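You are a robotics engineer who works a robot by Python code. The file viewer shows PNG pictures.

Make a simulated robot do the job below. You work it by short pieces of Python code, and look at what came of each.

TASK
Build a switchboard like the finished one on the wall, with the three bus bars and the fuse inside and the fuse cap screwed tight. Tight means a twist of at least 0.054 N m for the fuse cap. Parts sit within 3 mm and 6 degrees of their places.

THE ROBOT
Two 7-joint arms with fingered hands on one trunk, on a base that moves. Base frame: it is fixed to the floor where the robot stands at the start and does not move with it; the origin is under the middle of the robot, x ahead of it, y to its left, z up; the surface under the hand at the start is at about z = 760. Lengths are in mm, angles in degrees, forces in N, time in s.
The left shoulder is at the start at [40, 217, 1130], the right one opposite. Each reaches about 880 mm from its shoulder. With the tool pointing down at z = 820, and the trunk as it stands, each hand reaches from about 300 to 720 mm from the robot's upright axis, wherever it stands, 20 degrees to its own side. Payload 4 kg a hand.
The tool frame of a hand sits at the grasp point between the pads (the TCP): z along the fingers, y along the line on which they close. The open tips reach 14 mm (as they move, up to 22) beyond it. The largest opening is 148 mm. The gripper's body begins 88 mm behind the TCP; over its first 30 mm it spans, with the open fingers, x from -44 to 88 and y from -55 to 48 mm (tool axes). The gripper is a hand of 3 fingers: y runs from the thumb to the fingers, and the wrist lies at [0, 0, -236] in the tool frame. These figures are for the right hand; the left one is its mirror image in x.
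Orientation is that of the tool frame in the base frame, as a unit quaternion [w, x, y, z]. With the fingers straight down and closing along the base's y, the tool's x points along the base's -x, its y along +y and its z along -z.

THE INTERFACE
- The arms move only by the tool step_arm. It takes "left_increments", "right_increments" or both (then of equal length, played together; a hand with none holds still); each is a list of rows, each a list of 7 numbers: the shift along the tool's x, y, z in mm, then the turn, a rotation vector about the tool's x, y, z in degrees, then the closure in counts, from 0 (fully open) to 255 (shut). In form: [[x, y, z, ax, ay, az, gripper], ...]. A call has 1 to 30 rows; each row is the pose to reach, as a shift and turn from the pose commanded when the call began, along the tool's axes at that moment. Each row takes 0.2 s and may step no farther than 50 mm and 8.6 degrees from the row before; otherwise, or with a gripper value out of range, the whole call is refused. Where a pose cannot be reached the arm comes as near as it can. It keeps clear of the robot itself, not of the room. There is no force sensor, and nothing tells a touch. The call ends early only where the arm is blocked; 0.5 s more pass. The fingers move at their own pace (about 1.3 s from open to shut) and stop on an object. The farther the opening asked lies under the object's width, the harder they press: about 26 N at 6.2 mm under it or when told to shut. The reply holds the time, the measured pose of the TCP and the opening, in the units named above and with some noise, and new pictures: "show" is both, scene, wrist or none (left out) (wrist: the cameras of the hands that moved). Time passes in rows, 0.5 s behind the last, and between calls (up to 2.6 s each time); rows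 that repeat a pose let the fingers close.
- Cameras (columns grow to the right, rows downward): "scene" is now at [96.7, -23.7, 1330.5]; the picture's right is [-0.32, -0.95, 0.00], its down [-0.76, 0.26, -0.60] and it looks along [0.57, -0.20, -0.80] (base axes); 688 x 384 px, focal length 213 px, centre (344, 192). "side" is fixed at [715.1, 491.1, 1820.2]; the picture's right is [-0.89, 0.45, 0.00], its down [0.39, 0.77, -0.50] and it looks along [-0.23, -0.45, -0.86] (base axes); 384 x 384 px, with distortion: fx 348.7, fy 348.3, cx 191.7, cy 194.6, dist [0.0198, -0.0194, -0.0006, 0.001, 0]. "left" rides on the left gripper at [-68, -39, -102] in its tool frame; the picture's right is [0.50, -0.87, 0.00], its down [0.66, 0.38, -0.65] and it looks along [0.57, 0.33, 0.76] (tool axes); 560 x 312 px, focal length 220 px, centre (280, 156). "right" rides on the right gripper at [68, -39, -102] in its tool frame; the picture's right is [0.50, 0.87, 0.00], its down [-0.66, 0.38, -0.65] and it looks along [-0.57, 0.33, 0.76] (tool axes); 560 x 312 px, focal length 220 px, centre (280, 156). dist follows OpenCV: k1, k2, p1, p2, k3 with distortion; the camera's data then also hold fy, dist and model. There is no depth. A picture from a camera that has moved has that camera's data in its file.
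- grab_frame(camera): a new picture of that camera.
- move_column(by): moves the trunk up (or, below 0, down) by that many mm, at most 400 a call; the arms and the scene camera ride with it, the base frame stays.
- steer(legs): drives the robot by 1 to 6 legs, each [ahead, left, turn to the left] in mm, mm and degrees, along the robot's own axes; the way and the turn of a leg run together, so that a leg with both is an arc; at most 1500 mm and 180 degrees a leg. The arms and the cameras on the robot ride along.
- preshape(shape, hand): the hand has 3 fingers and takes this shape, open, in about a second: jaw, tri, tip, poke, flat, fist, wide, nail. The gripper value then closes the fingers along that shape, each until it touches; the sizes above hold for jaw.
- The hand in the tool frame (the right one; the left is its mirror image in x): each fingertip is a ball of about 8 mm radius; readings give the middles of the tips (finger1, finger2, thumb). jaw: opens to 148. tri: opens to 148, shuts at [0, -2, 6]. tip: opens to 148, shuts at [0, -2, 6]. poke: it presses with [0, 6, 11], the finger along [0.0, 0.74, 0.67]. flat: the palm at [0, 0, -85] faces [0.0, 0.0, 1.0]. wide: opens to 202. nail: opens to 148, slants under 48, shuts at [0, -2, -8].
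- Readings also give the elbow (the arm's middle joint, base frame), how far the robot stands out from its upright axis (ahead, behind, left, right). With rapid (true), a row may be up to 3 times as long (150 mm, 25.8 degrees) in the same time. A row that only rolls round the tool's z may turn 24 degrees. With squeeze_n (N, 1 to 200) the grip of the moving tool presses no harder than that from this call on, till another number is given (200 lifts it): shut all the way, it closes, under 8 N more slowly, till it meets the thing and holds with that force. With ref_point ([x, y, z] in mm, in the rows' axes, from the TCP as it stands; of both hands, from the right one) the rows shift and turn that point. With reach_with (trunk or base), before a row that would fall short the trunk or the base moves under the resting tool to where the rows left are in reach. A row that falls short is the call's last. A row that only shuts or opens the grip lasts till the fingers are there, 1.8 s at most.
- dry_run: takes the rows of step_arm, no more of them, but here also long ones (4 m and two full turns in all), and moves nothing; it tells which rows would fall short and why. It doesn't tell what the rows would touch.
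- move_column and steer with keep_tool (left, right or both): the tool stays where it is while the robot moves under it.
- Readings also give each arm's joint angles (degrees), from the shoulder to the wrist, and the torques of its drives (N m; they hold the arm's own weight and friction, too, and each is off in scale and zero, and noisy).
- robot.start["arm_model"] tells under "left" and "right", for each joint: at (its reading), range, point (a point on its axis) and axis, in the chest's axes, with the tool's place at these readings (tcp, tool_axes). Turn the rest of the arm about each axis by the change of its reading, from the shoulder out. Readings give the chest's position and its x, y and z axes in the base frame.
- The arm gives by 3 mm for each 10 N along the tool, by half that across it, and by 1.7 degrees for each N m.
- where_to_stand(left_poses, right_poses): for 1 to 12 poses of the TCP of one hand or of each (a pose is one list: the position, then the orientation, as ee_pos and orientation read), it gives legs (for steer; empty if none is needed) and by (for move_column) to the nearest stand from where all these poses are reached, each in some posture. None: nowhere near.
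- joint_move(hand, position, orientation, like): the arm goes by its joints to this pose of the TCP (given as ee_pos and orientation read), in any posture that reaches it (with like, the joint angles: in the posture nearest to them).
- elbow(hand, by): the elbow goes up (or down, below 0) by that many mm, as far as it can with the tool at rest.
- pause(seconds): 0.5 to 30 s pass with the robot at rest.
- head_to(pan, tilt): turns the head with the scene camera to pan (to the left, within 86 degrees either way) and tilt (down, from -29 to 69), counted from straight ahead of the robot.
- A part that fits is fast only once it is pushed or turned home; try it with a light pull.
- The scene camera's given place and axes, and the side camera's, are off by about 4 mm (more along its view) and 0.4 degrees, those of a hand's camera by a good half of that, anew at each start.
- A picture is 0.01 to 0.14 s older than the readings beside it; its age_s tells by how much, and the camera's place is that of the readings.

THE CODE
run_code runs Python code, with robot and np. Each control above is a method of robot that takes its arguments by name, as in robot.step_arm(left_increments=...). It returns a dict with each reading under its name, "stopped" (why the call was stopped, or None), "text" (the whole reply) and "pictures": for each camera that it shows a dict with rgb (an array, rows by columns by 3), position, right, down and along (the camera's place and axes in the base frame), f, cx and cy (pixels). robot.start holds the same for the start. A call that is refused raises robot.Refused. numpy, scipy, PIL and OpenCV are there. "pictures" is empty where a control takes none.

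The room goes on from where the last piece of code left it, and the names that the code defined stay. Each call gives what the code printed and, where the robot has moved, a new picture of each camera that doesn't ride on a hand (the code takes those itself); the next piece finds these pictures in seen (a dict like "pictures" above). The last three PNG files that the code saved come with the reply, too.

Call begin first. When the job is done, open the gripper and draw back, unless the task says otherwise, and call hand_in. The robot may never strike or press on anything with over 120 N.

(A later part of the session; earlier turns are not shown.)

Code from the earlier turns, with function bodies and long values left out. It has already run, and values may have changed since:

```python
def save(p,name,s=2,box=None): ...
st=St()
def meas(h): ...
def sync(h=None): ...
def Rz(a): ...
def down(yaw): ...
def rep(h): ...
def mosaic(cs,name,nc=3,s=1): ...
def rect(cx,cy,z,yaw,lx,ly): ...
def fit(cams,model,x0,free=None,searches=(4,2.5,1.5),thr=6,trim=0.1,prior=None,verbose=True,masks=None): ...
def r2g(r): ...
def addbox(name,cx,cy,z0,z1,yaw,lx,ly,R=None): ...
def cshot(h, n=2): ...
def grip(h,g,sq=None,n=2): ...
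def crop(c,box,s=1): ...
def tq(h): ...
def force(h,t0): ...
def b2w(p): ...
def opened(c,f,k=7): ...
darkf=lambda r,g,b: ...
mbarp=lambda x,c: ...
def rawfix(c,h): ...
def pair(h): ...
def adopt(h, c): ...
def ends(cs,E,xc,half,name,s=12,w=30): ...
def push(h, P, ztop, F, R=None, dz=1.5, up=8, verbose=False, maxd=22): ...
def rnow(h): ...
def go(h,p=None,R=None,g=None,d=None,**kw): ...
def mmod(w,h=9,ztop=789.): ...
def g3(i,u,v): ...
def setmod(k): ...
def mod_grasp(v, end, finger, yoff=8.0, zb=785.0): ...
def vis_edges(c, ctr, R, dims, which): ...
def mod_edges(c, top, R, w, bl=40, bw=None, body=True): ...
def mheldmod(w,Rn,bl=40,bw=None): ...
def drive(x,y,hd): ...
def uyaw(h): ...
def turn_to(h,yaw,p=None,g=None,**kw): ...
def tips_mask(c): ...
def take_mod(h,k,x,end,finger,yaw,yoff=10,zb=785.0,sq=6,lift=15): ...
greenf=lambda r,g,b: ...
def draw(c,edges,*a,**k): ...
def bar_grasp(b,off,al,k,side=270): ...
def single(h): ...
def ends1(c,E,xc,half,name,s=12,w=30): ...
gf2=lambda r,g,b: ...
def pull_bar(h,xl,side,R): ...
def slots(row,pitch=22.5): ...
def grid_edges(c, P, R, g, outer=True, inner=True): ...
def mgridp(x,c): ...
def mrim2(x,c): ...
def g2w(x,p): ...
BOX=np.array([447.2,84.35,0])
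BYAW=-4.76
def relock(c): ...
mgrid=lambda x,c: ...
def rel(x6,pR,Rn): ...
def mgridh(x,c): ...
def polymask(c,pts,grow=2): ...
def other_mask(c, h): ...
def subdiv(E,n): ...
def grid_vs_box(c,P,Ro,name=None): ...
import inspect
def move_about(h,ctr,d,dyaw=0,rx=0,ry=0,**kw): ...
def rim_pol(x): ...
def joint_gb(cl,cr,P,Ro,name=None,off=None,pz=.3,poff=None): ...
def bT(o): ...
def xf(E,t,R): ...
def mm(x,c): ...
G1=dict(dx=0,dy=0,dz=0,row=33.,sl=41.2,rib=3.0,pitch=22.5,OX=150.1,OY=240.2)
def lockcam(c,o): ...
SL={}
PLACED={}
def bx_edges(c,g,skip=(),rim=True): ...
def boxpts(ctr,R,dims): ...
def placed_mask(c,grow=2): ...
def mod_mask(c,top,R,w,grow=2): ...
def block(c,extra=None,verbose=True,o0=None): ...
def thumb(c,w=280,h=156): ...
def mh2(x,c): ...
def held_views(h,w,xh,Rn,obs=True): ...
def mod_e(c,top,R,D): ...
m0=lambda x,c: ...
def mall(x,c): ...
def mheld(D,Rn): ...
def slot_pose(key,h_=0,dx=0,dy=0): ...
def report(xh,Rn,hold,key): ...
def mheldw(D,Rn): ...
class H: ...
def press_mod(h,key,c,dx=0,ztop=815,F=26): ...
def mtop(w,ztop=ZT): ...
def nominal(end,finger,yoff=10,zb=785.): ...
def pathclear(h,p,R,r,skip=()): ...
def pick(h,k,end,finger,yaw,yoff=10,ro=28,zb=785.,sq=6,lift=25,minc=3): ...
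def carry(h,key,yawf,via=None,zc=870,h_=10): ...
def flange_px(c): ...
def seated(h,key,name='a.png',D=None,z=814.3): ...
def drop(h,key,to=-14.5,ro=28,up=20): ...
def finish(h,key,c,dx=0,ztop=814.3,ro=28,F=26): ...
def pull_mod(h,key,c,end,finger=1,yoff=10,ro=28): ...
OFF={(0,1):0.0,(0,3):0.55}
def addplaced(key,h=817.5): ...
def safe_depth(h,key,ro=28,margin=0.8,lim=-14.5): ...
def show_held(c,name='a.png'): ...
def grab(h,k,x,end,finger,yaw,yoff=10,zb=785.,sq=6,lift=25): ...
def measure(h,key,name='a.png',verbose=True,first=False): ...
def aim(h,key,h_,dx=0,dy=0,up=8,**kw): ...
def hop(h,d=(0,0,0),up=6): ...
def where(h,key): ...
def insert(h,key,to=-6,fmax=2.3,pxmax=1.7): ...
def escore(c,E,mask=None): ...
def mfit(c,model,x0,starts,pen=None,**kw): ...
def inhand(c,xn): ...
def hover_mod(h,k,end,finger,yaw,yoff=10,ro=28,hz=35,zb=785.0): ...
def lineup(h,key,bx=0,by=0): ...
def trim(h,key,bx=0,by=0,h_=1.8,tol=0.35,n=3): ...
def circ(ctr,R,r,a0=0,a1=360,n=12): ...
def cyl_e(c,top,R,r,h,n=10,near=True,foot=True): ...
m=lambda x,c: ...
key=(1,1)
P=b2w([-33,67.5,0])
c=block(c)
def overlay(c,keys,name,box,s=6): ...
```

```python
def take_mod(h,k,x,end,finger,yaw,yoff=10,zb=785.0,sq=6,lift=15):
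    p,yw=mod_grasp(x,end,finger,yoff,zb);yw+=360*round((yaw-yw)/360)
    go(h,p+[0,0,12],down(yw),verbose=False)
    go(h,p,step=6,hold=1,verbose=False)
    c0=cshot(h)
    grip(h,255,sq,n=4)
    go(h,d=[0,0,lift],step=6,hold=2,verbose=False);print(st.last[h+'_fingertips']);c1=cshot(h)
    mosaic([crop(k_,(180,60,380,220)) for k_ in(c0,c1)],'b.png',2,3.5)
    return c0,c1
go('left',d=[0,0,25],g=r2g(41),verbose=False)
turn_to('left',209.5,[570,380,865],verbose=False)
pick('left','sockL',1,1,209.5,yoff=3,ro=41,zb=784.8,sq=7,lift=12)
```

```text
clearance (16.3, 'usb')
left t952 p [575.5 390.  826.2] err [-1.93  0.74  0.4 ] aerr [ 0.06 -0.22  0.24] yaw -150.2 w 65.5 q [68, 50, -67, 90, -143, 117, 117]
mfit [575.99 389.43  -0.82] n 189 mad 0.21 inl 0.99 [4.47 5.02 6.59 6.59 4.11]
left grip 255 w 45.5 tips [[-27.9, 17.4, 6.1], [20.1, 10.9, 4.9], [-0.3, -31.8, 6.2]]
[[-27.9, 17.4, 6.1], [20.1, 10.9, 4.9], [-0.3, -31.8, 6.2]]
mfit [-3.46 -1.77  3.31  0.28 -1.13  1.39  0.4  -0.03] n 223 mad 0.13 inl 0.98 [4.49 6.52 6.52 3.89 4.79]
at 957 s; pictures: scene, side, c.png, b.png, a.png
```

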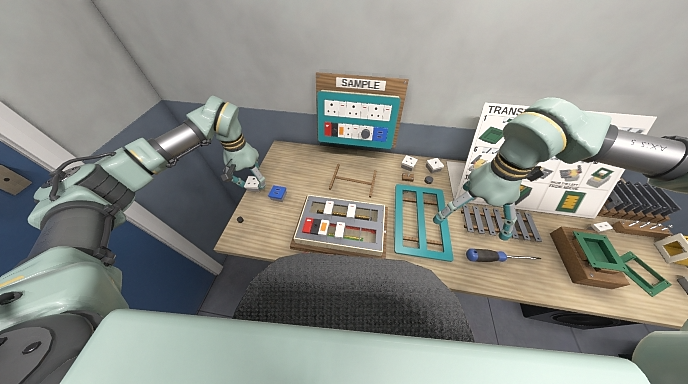

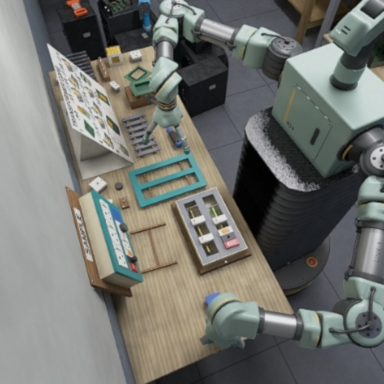

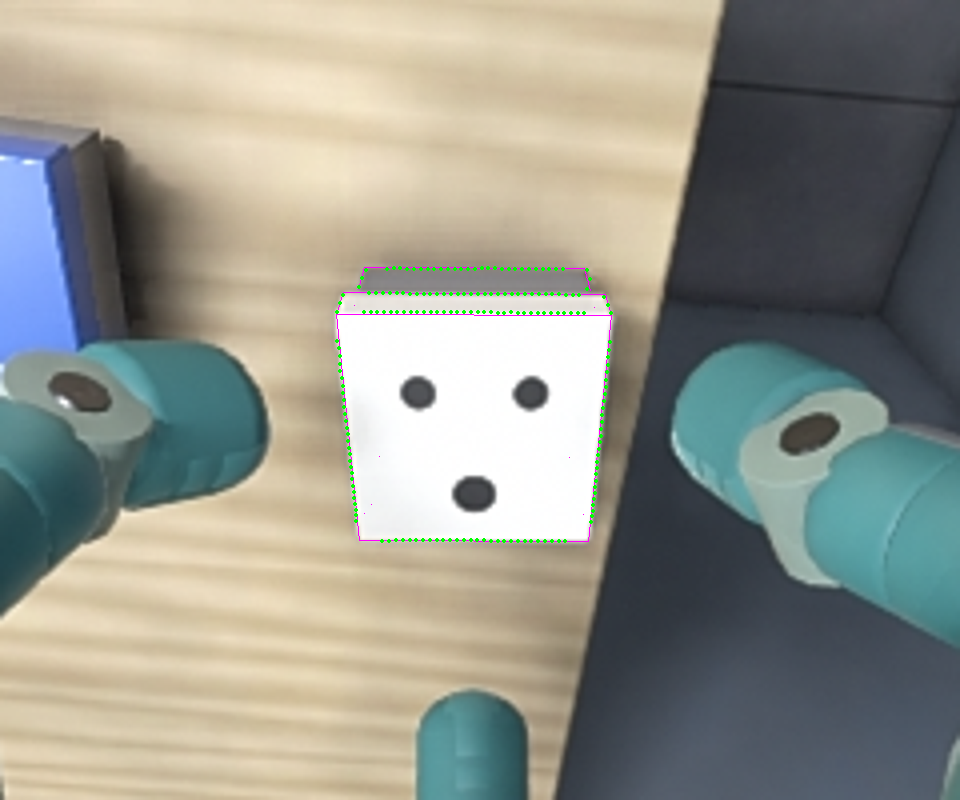

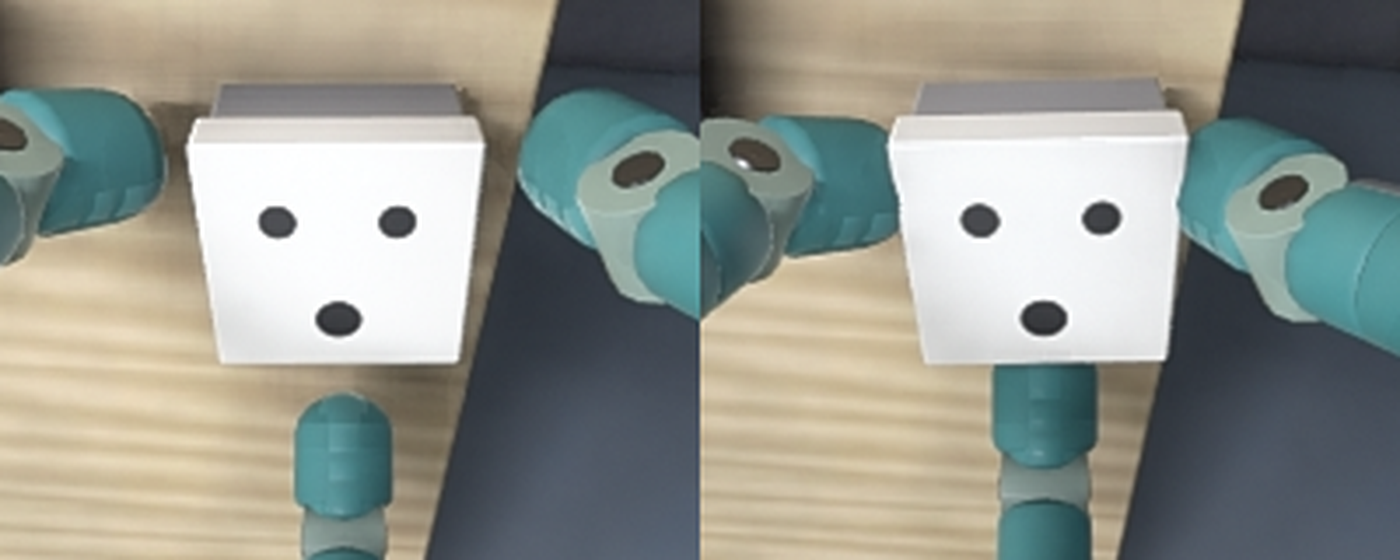

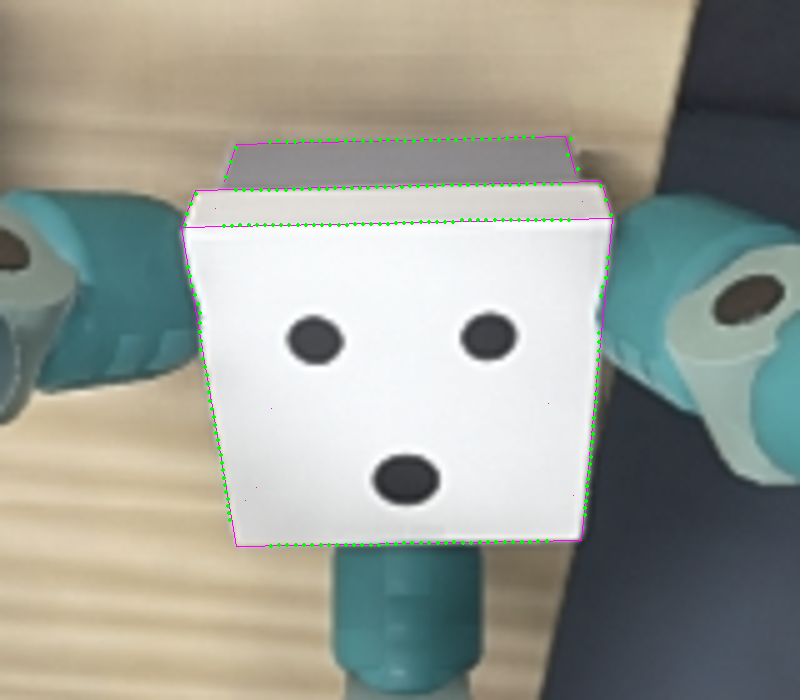

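```python
key=(0,0)
carry('left',key,205,h_=12)
d,e=lineup('left',key,0.2,0.1)
zs=safe_depth('left',key,ro=41,margin=-0.8);print(zs)
ok=insert('left',key,to=max(zs,-6));print(ok)
```

```text
left t961 p [490.2 159.  848.2] err [-0.37 -0.88 -0.03] aerr [ 0.07 -0.12  0.16] yaw -156.0 w 45.0 q [71, 30, -73, 112, -148, 128, 146]
lock left [ 0.02  0.24  0.28 -0.3   0.34 -0.15] n 284 mad 0.05 inl 1.00
fit [-3.91 -2.02  3.3  -0.01 -0.69  0.43  0.31  1.06] n 213 mad 0.15 inl 0.98
foot off [-1.02 -0.36 12.34] rot [ 0.   0.1 -0.8]
lock left [-0.39 -0.72  0.33 -0.17 -0.07  0.12] n 300 mad 0.08 inl 1.00
fit [-3.56 -2.19  3.3  -0.41 -1.85  0.82  0.35  1.07] n 221 mad 0.11 inl 0.98
foot off [1.56 0.86 3.36] rot [-0.23 -1.09  0.26]
foot [1.59 0.84 3.23] rot [-0.24 -0.99  0.25]
foot [1.08 0.31 2.91] rot [-0.3  -1.08  0.28]
foot [ 0.86 -0.14  1.72] rot [-0.24 -1.12  0.25]
foot [ 0.48 -0.1   1.32] rot [-0.26 -1.12  0.31]
limited by (-1.0, 'r01')
-5.181243098005211
h -0.2 F [-0.2 -0.6  0.1] px [-0.4 -0.2  0.1  0.2]
h -1.7 F [-0.1 -0.8  0.4] px [-0.5 -0.2  0.1  0.2]
h -3.2 F [ 0.5 -0.9  1.2] px [-0.3 -0.4  0.3  0.1]
h -4.7 F [ 0.4 -0.4  1. ] px [-0.4 -0.4  0.2  0.1]
h -5.2 F [-0.1 -0.1  2.6] px [-0.4 -0.4  0.2  0.2]
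 caught at [ 1.02  0.31 -4.14]
 wiggle 0.9 F [ 1.6 -0.8  0.9] px [-0.1  0.1  0.4  0.7]
True
at 970 s; pictures: scene, side, b.png, a.png
```

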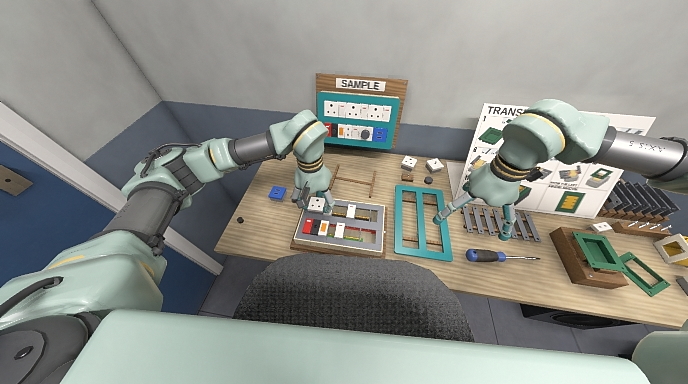

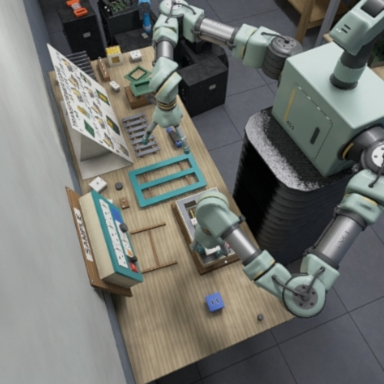

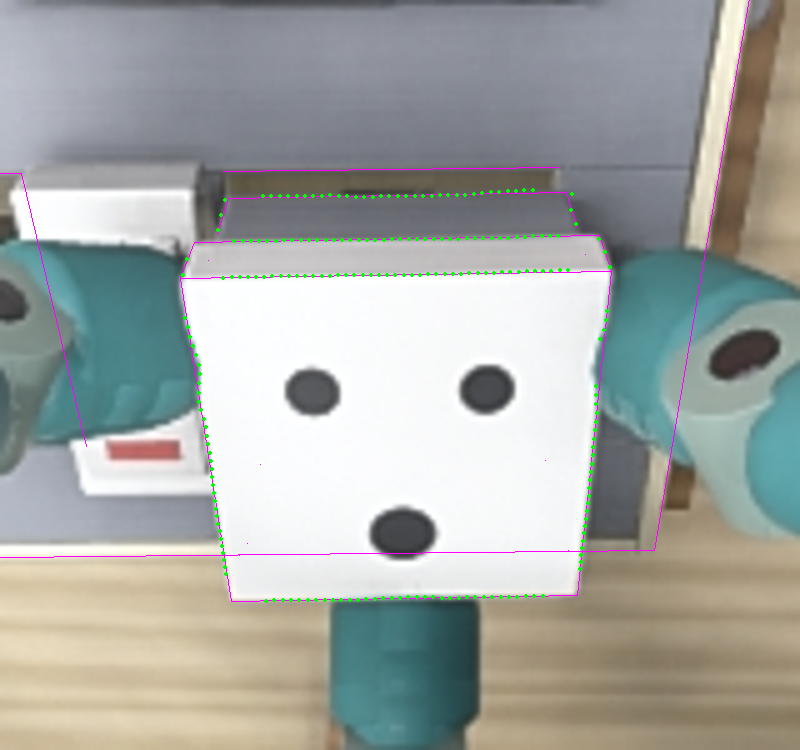

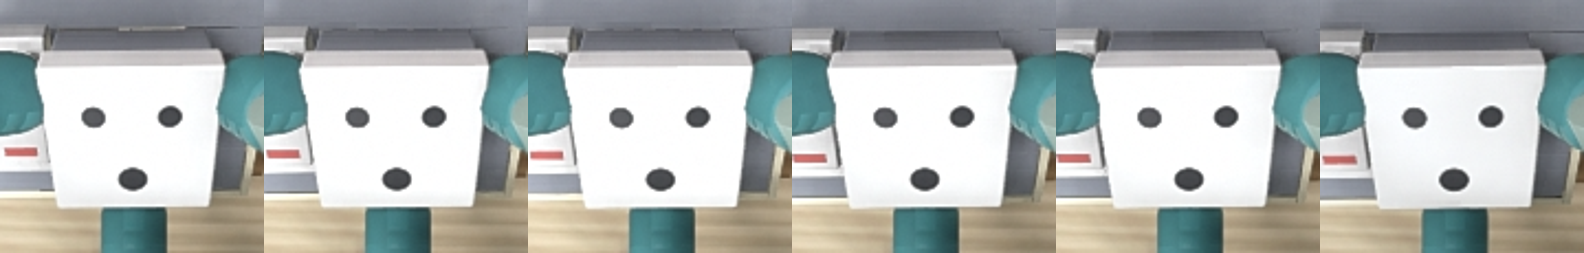

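```python
print(where('left',key))
go('left',d=Rz(BYAW)@[0,0.2,1.1],verbose=False);H.h+=1.1
x,c=drop('left',key,to=H.h,ro=41)
overlay(c,list(PLACED)+[key],'b.png',(180,30,400,170),5)
```

```text
(array([ 0.82, -0.39, -4.49]), array([-0.57, -0.97,  0.08]))
F [ 0.81 -1.55  0.85]
left grip 141.28378378378378 w 66.8 tips [[-36.5, 20.8, 6.4], [35.6, 19.7, 6.2], [0.1, -40.6, 5.2]]
lock left [-0.44 -0.85  0.07 -0.07 -0.11  0.28] n 304 mad 0.08 inl 0.99
seated off [ 0.44  0.12  0.22  0.31  0.38 -0.93] n 166 mad 0.10 inl 0.99
at 973 s; pictures: scene, side, a.png, b.png
```

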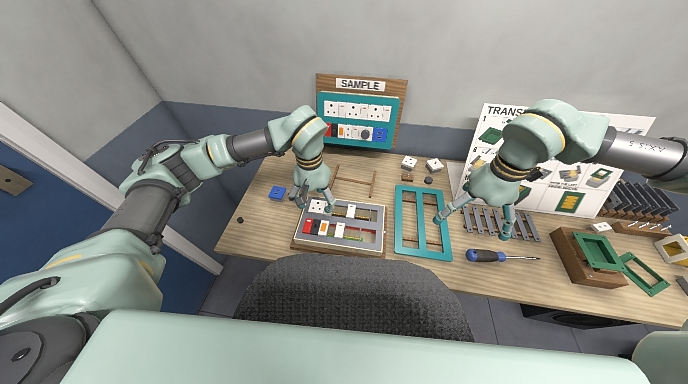

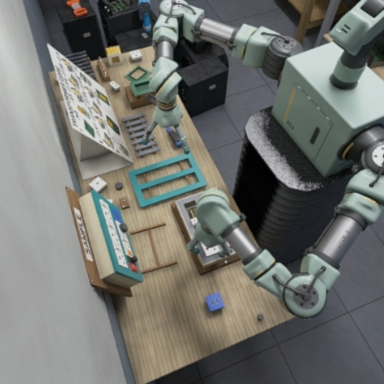

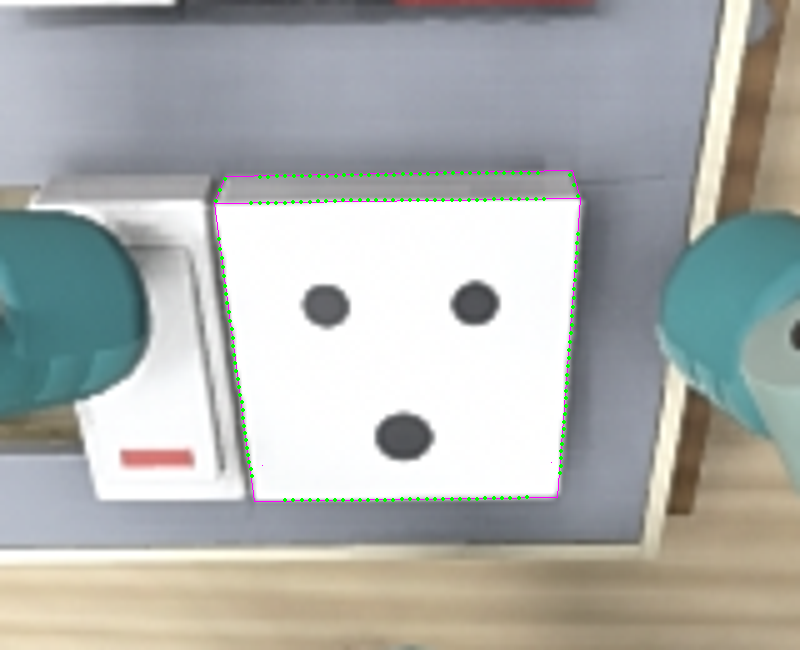

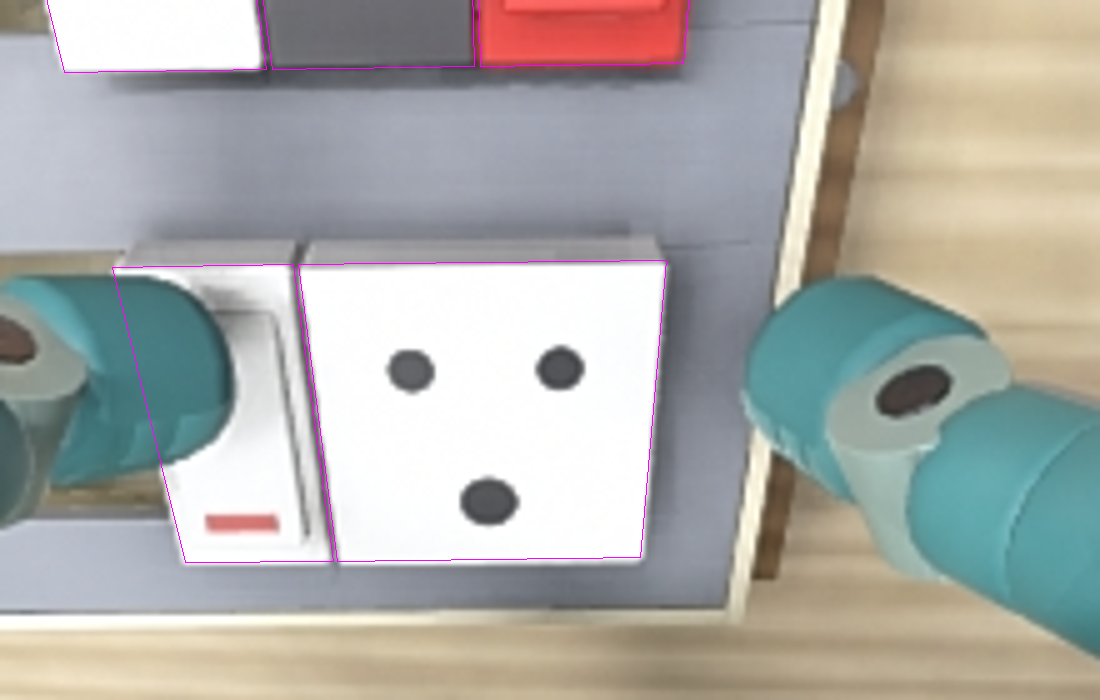

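```python
x=finish('left',key,c,0,814.3,ro=41);addplaced(key,0);OFF[key]=x[1]
go('left',d=[0,0,25],verbose=False)
turn_to('left',22.3,[545,305,865],verbose=False)
pick('left','usb',-1,1,22.3,yoff=3,ro=41,zb=784.8,sq=7,lift=12)
```

```text
push [33. 79.] read z [830.2, 830.1, 829.9, 829.8, 831.7, 831.6, 831.6, 831.5] F [0.0, 5.0, 8.0, 13.0, 16.0, 22.0, 26.0, 30.0]
lock left [-0.15 -0.   -0.65 -0.06  0.19 -0.18] n 306 mad 0.07 inl 1.00
seated off [ 0.37 -0.17  0.06  0.4   0.45 -0.85] n 163 mad 0.12 inl 0.99
clearance (48.0, 'boxframe')
left t993 p [546.2 304.2 825.7] err [ 0.95  0.08 -0.1 ] aerr [-0.09 -0.13 -0.03] yaw 22.3 w 66.0 q [90, 47, -103, 101, -120, 92, -40]
mfit [546.96 305.22  -8.06] n 188 mad 0.23 inl 0.81 [4.8  6.05 6.05 4.09 4.09]
left grip 255 w 44.4 tips [[-27.9, 16.0, 5.5], [14.7, 9.4, 4.4], [-0.2, -33.2, 4.5]]
[[-26.9, 16.7, 5.9], [14.9, 7.7, 4.6], [-0.4, -32.5, 6.0]]
mfit [-6.97 -3.91  2.49  0.34 -2.47  1.07 -0.01  1.05] n 140 mad 0.17 inl 0.99 [4.24 3.91 3.69 4.36 4.54]
at 997 s; pictures: scene, side, c.png, b.png, a.png
```

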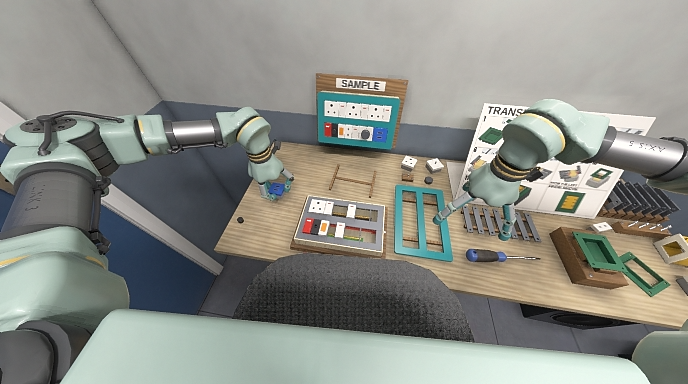

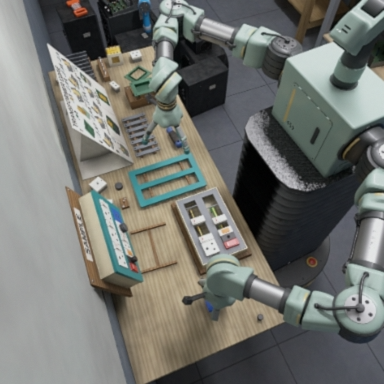

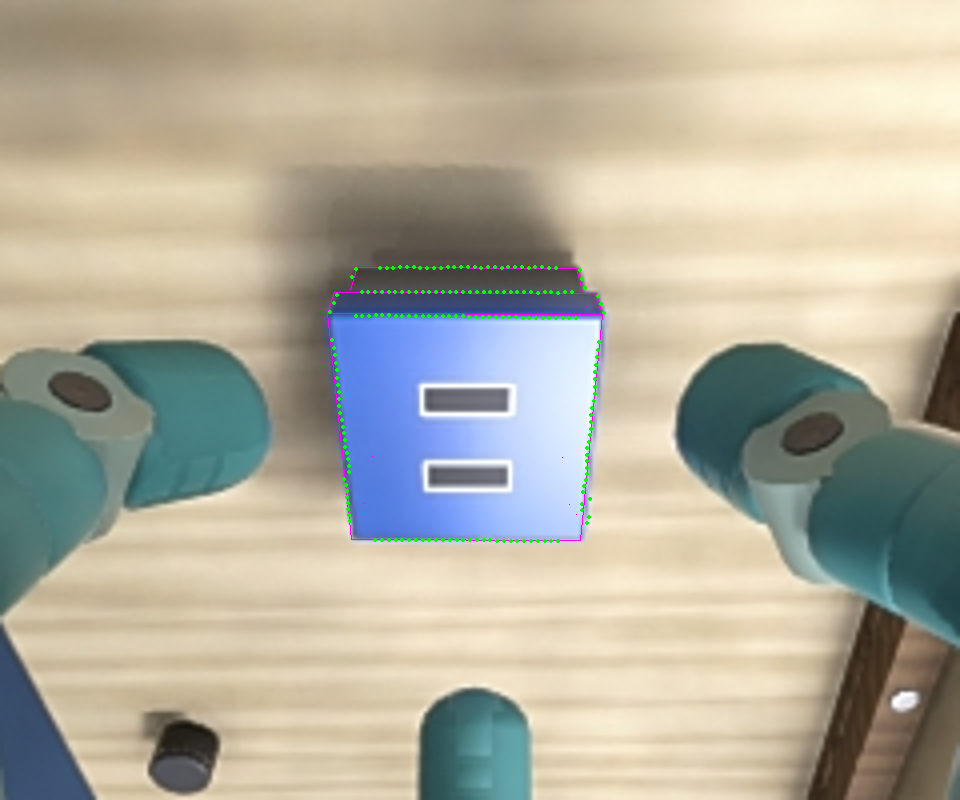

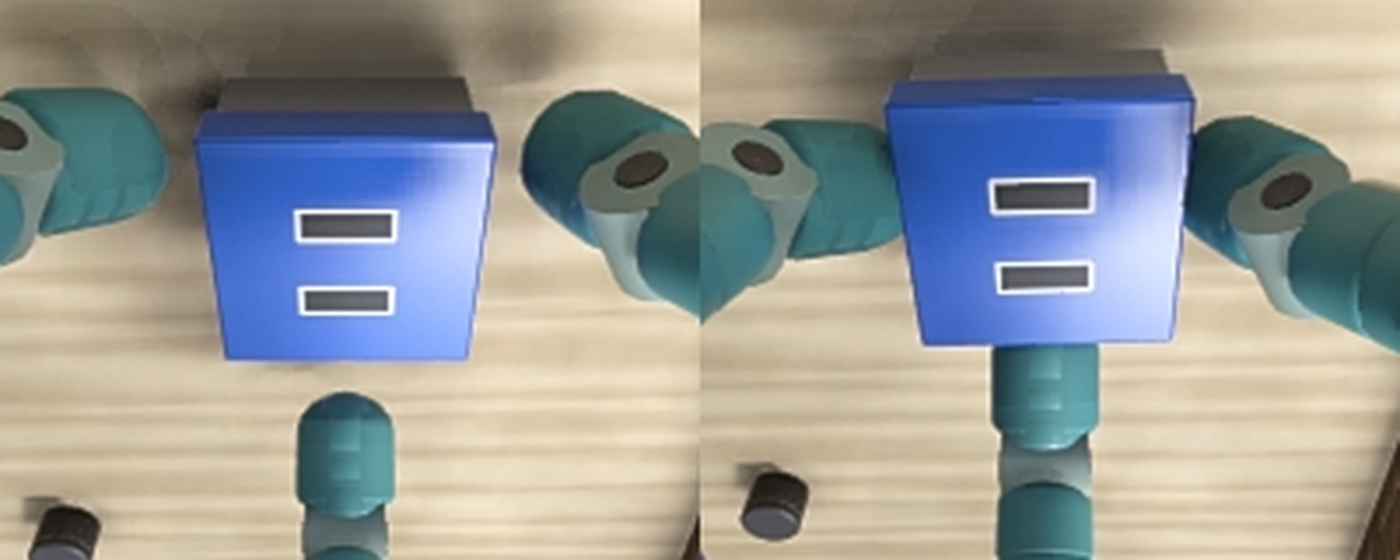

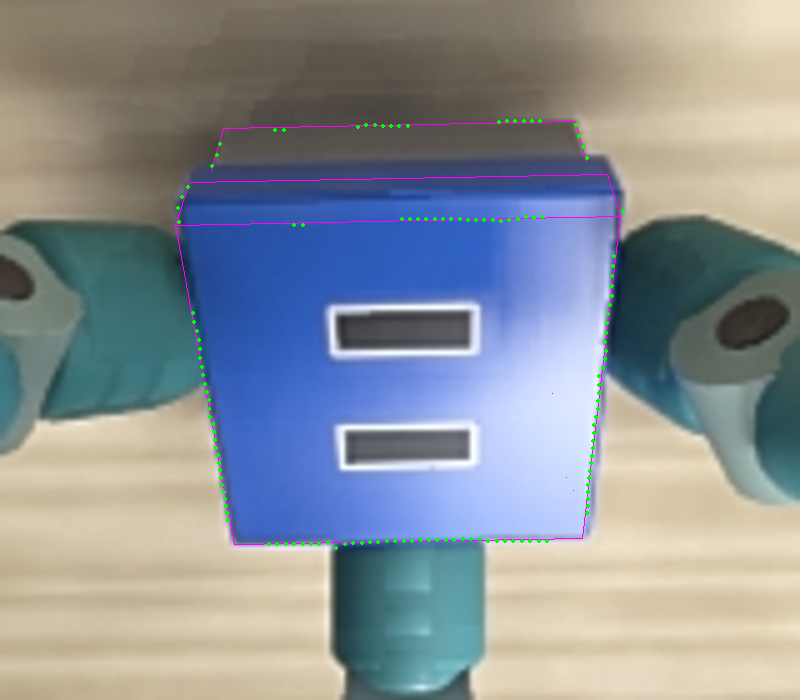

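```python
def inhand(c,xn,offs=(-4,-2,0,2,4),pits=(0,)):
    c['hold']=c['tcp'];ax=np.r_[H.Rn[:,0],np.zeros(5)];ap=np.r_[0,0,0,0,1,0,0,0]
    return mfit(c,mheldw(H.D,H.Rn),np.r_[xn[:6],0,0],[a*ax+b*ap for a in offs for b in pits],pen=lambda x:0.05*(x[6]**2+x[7]**2),searches=(3,2,1.5,1.2),thr=4,prior=[.1,.1,.5,.3,.05,.1,.5,.7],masks=[None])
xn,_=nominal(-1,1,3,784.8);c=cshot('left');H.x=inhand(c,xn,(4,6,8),(0,3,6));show_held(c);print(st.last['left_fingertips'])
```

```text
mfit [-9.41 -5.4   0.05  0.75 -0.56  0.99 -1.09 -0.58] n 193 mad 0.13 inl 0.96 [0.18 4.73 4.35 5.35 5.35 5.36 4.26 5.35 5.35]
[[-26.9, 16.7, 5.9], [14.9, 7.7, 4.6], [-0.4, -32.5, 6.0]]
at 997 s; pictures: a.png
```

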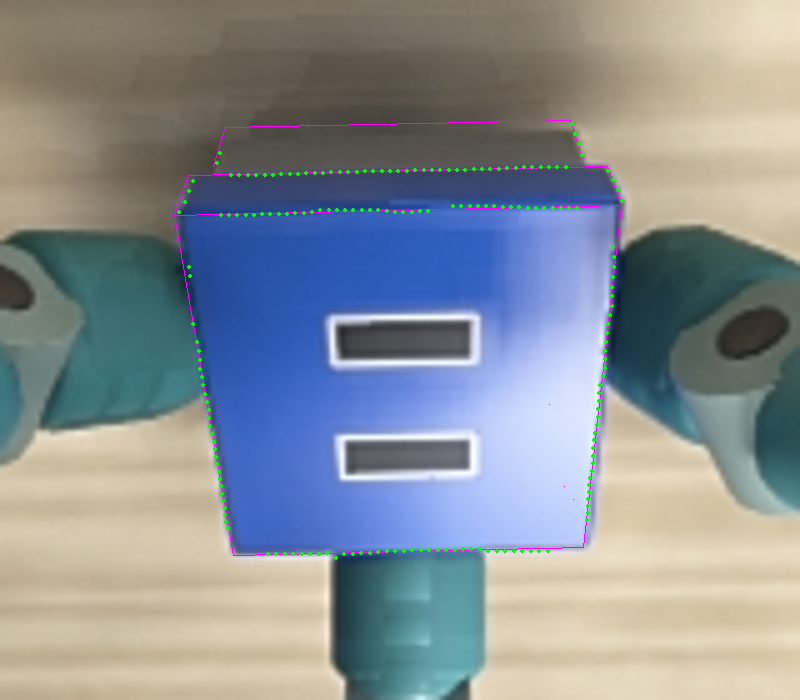

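```python
go('left',d=[0,0,65],hold=2,verbose=False)
c=cshot('left');H.x=inhand(c,xn,(5,7),(0,3,6));show_held(c);print(st.last['left_fingertips'])
```

```text
mfit [-8.67 -4.99  2.08  0.19  1.96 -0.19 -0.37  0.45] n 226 mad 0.23 inl 0.87 [6.46 6.46 4.94 6.46 6.46 6.46]
[[-27.2, 16.1, 6.3], [14.2, 8.7, 4.9], [-0.4, -32.5, 6.0]]
at 998 s; pictures: scene, side, a.png
```

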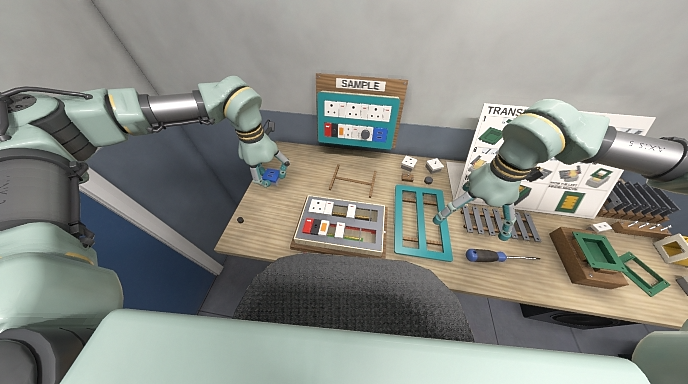

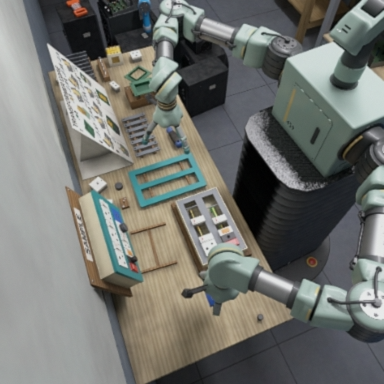

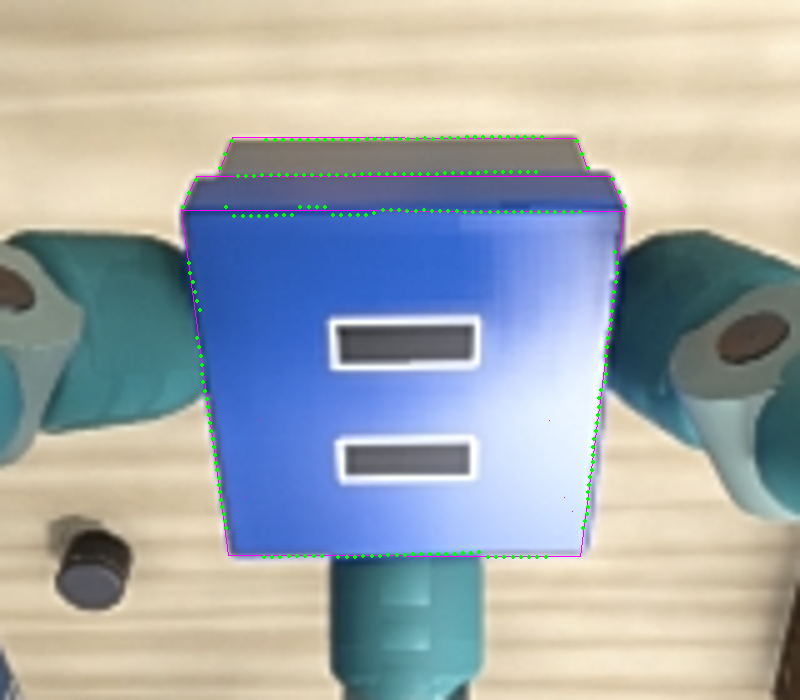

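```python
key=(1,6)
carry('left',key,25,h_=12)
d,e=lineup('left',key,-0.2,0)
ok=insert('left',key,to=-6);zs=safe_depth('left',key,ro=41);print(ok,zs)
```

```text
left t1002 p [397.8  10.1 849.5] err [0.05 0.7  2.77] aerr [-0.3   0.15 -0.14] yaw 25.3 w 42.2 q [87, 8, -97, 118, -130, 103, 14]
lock left [-1.49 -0.64 -1.92  1.21 -0.45 -0.52] n 163 mad 0.09 inl 1.00
fit [-8.64 -4.86  2.25  0.52  0.42  0.2  -0.32  0.74] n 211 mad 0.26 inl 0.85
foot off [ 2.98  0.93 15.63] rot [-0.87 -1.08  0.93]
lock left [ 0.69 -0.69 -0.75 -0.16  1.31 -0.3 ] n 179 mad 0.11 inl 0.96
fit [-8.53 -4.8   2.67  1.89  1.07 -0.09 -0.12  0.71] n 213 mad 0.17 inl 0.82
foot off [-0.99  1.16  2.84] rot [ 1.53 -0.66  0.02]
foot [-1.    1.17  2.85] rot [ 1.53 -0.69  0.02]
foot [-0.91  1.18  2.11] rot [ 1.73 -0.64 -0.11]
foot [-0.32  0.1   1.65] rot [ 1.59  0.28 -0.15]
h 0.2 F [-0.2  0.2  0.7] px [ 1.2  0.3  0.5 -0. ]
h -1.3 F [0.4 0.1 0.3] px [ 0.7  0.   0.4 -0.2]
h -2.8 F [0.4 0.2 0.7] px [ 0.8  0.2  0.4 -0.2]
h -4.3 F [0.3 0.  0.7] px [ 0.8  0.2  0.4 -0.2]
h -6.0 F [ 0.3 -0.2  0. ] px [ 0.7  0.1  0.9 -0.3]
True -14.5
at 1009 s; pictures: scene, side, b.png, a.png
```

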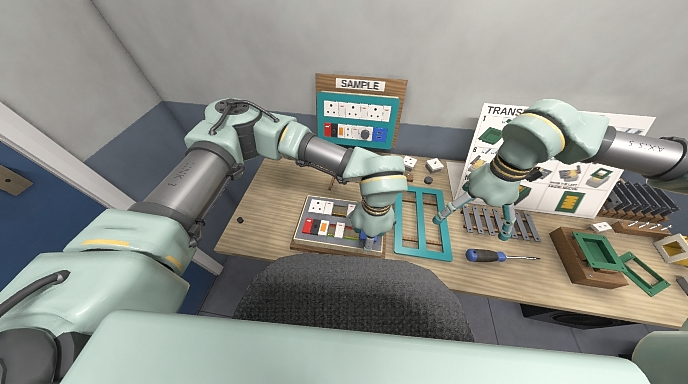

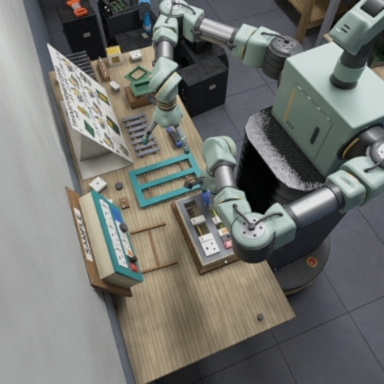

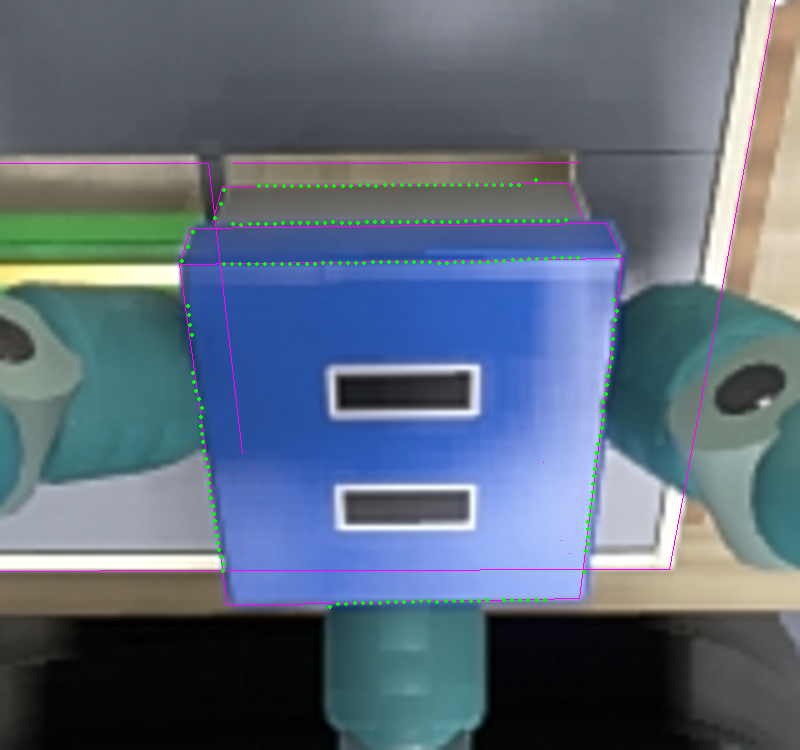

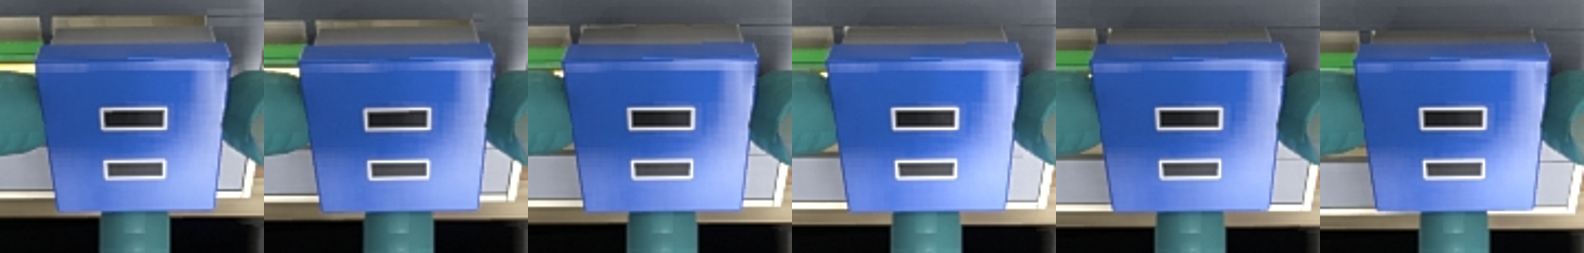

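```python
go('left',d=Rz(BYAW)@[0,-0.2,-4],step=2,verbose=False);H.h-=4;print(force('left',H.t0),flange_px(cshot('left')))
x,c=drop('left',key,to=-13,ro=41)
overlay(c,list(PLACED)+[key],'b.png',(120,10,400,170),4)
```

```text
[0.26 0.33 0.37] [ 0.6   0.02  0.43 -0.43]
F [ 0.19 -0.06  0.43]
left grip 141.28378378378378 w 65.2 tips [[-35.8, 20.6, 6.0], [35.3, 21.4, 6.3], [0.2, -41.1, 6.2]]
lock left [ 0.06 -0.65 -0.42 -0.26  1.31 -0.08] n 209 mad 0.16 inl 1.00
seated off [ 0.53  0.42  1.06  1.62 -5.83 -1.21] n 171 mad 0.26 inl 0.89
at 1013 s; pictures: scene, side, a.png, b.png
```

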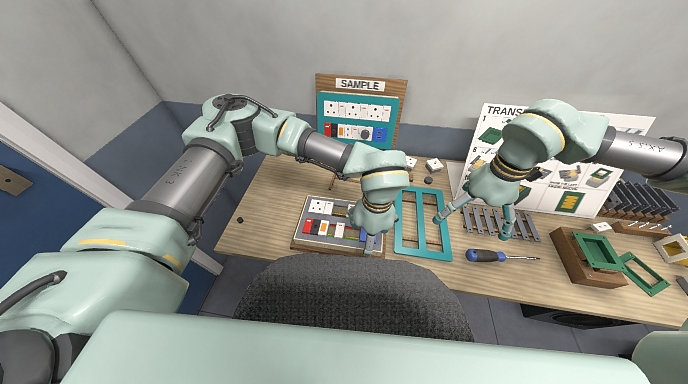

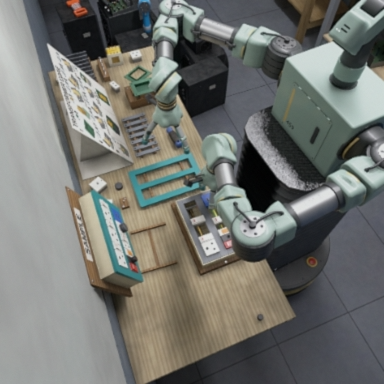

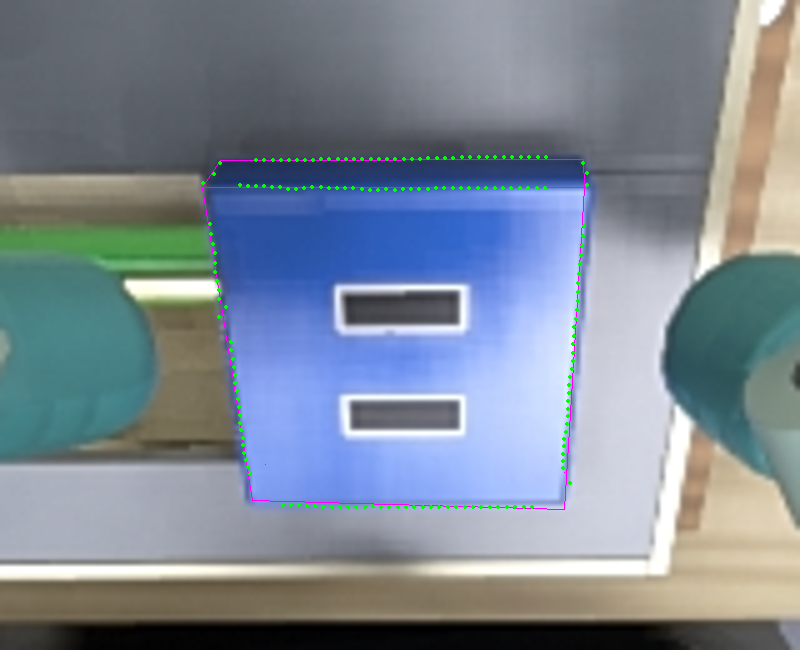

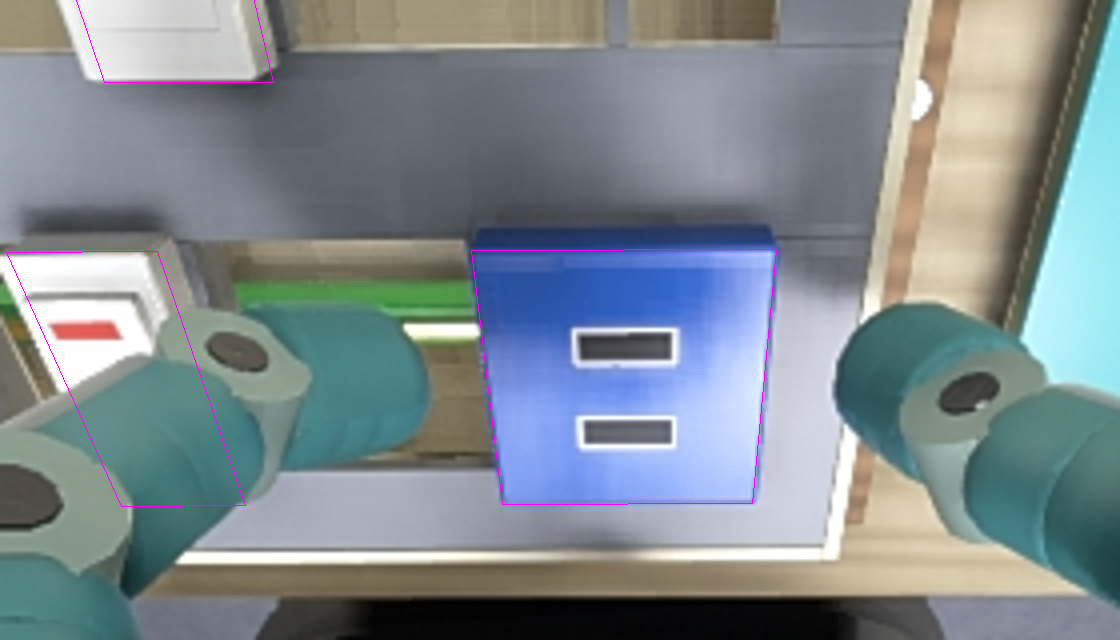

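```python
def bx_edges(c,g,skip=(),rim=True):
    cl=Rz(-BYAW)@(c['position']-np.r_[BOX[:2],805.]);E=[]
    if rim:
        for e in subdiv(rect(0,0,0,0,g['OX'],g['OY']),4): E.append((e[0],e[1],(np.zeros(3),1)))
        for e in subdiv(rect(0,0,0,0,143.6,233.7),4): E.append((e[0],e[1],(np.zeros(3),-1)))
    for key,(xr,yc,n) in SL.items():
        if key in skip: continue
        a=g['sl']/2;b=(n*g['pitch']-g['rib'])/2;o=np.array([xr,yc,0.])
        for s in(-1,1):
            if s*(cl[0]-xr)>a-2: E.append((o+[s*a,-b,0],o+[s*a,b,0]))
            if s*(cl[1]-yc)>b-2: E.append((o+[-a,s*b,0],o+[a,s*b,0])+(((o,-1),) if abs(yc+s*b)<99 else ()))
    return E
def placed_edges(c):
    cl=Rz(-BYAW)@(c['position']-np.r_[BOX[:2],805.]);E=[]
    for key in PLACED:
        xr,yc,n=SL[key];o=np.array([xr,yc+OFF.get(key,0),9.2]);a=22.2;b=n*11.25-0.32
        if PLACED[key] in('fuseh','red','usb'): continue
        for s in(-1,1):
            E.append((o+[s*a,-b,0],o+[s*a,b,0],(o,1)))
            if (key[0],key[1]-s) not in PLACED: E.append((o+[-a,s*b,0],o+[a,s*b,0],(o,1)))
    return E
def block(c,extra=None,verbose=True,o0=None):
    o_='left' if c['hand']=='right' else 'right'
    m0=c['mask']|other_mask(c,o_)
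    if extra is not None: m0=m0|extra
    c1=dict(c);c1['role']=0;c2=dict(c);c2['role']=1
    def model(o,k): return xf(placed_edges(k) if k['role'] else bx_edges(k,G1,PLACED),*bT(o))
    o=fit([c1,c2],model,np.zeros(6) if o0 is None else o0,searches=(3.5,2,1.2,1),thr=5,prior=[.2,.2,.4,2.5,2.5,1.5],masks=[m0|placed_mask(c),m0],verbose=False)
    if verbose: print('lock',c['hand'],o,'n',fit.n,'mad %.2f inl %.2f'%(fit.mad,fit.inl))
    d=lockcam(c,o);t,R=d['lockT'];p,Rh=c['tcp'];d['hold']=(np.r_[BOX[:2],805.]+R@(p-t),R@Rh);d['o']=o;d['lockpts']=np.vstack(fit.pts);d['inl']=fit.inl
    return d
print(st.cmd['left'][0],meas('left')[0]);rep('left');sync('left')
x,c=seated('left',key)
draw(c,xf(bx_edges(c,G1,PLACED)+placed_edges(c),*bT(np.zeros(6))),3,box=(60,0,480,200),pts=c['lockpts']).save('b.png')
```

```text
[398.25   8.08 841.29] [395.5   6.2 837.7]
left t1013 p [395.5   6.2 837.7] err [-2.75 -1.88 -3.59] aerr [ 0.89 -0.61 -0.44] yaw 24.6 w 65.9 q [87, 7, -98, 116, -130, 102, 13]
lock left [-1.08 -2.14 -0.4   0.23  0.01 -0.11] n 521 mad 0.25 inl 0.86
seated off [-0.39  0.22 -1.02  1.28 -5.36 -0.43] n 170 mad 0.25 inl 0.89
at 1013 s; pictures: a.png, b.png
```

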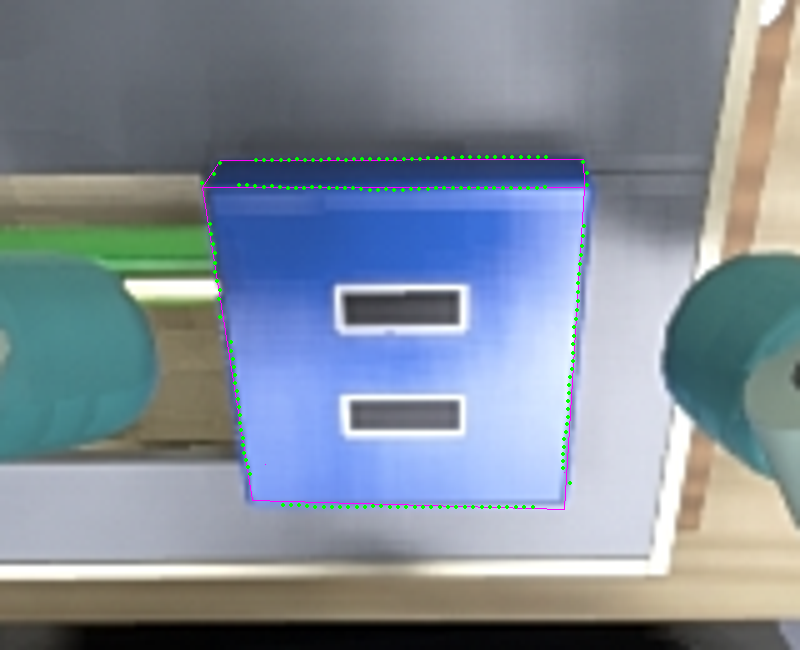

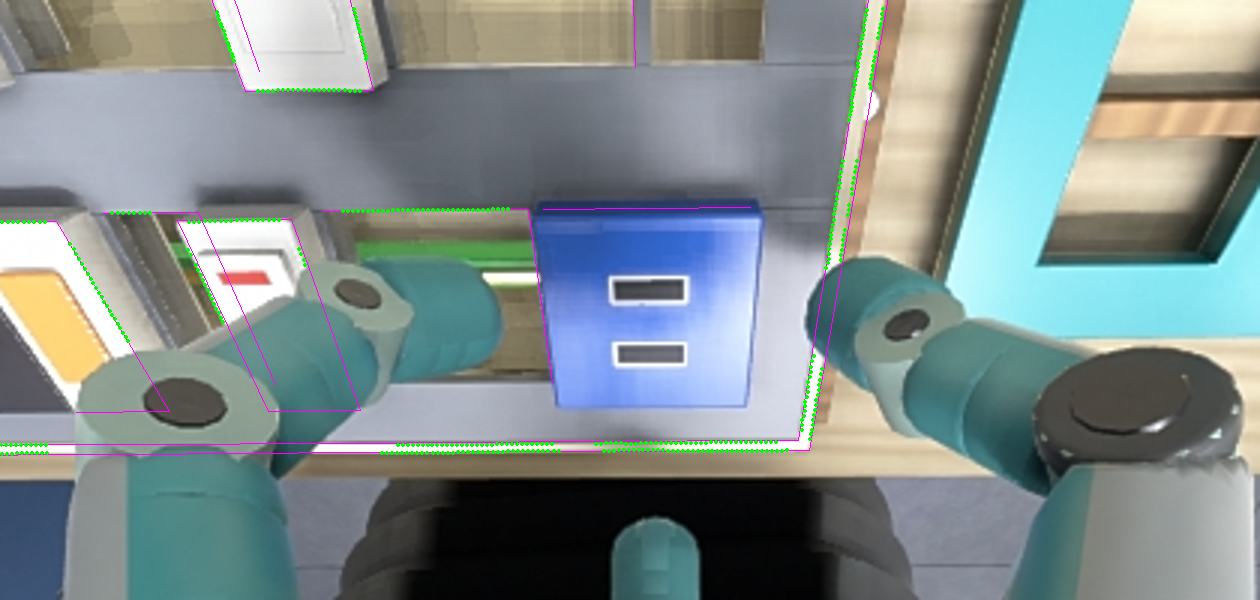

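```python
src=inspect.getsource(bx_edges).replace('143.6,233.7','144.1,234.1');exec(src)
c=block(cshot('left'),mod_mask(c,b2w([-33,-78.75,815]),Rz(BYAW),44.3,3))
x=finish('left',key,c,0,814.3,ro=41);addplaced(key,0)
go('left',b2w([15,10,0])+[0,0,875],down(25),g=0,hold=2,verbose=False);sync('left')
c=block(cshot('left'));overlay(c,PLACED,'a.png',(100,0,460,180),4)
```

```text
lock left [-1.08 -1.82 -0.46  0.08  0.   -0.05] n 517 mad 0.24 inl 0.97
push [-33. -79.] read z [831.1, 830.9, 830.9, 832.2, 832.0, 831.9, 831.8] F [2.0, 5.0, 9.0, 14.0, 18.0, 24.0, 29.0]
lock left [ 1.01 -0.69  0.52 -0.35 -0.13  0.1 ] n 513 mad 0.20 inl 0.99
seated off [-1.26  0.48 -3.    0.62 -2.25 -2.19] n 154 mad 0.14 inl 0.96
lock left [-0.55 -0.24  0.9   0.08  0.03  0.05] n 1170 mad 0.17 inl 0.96
at 1026 s; pictures: scene, side, b.png, a.png
```

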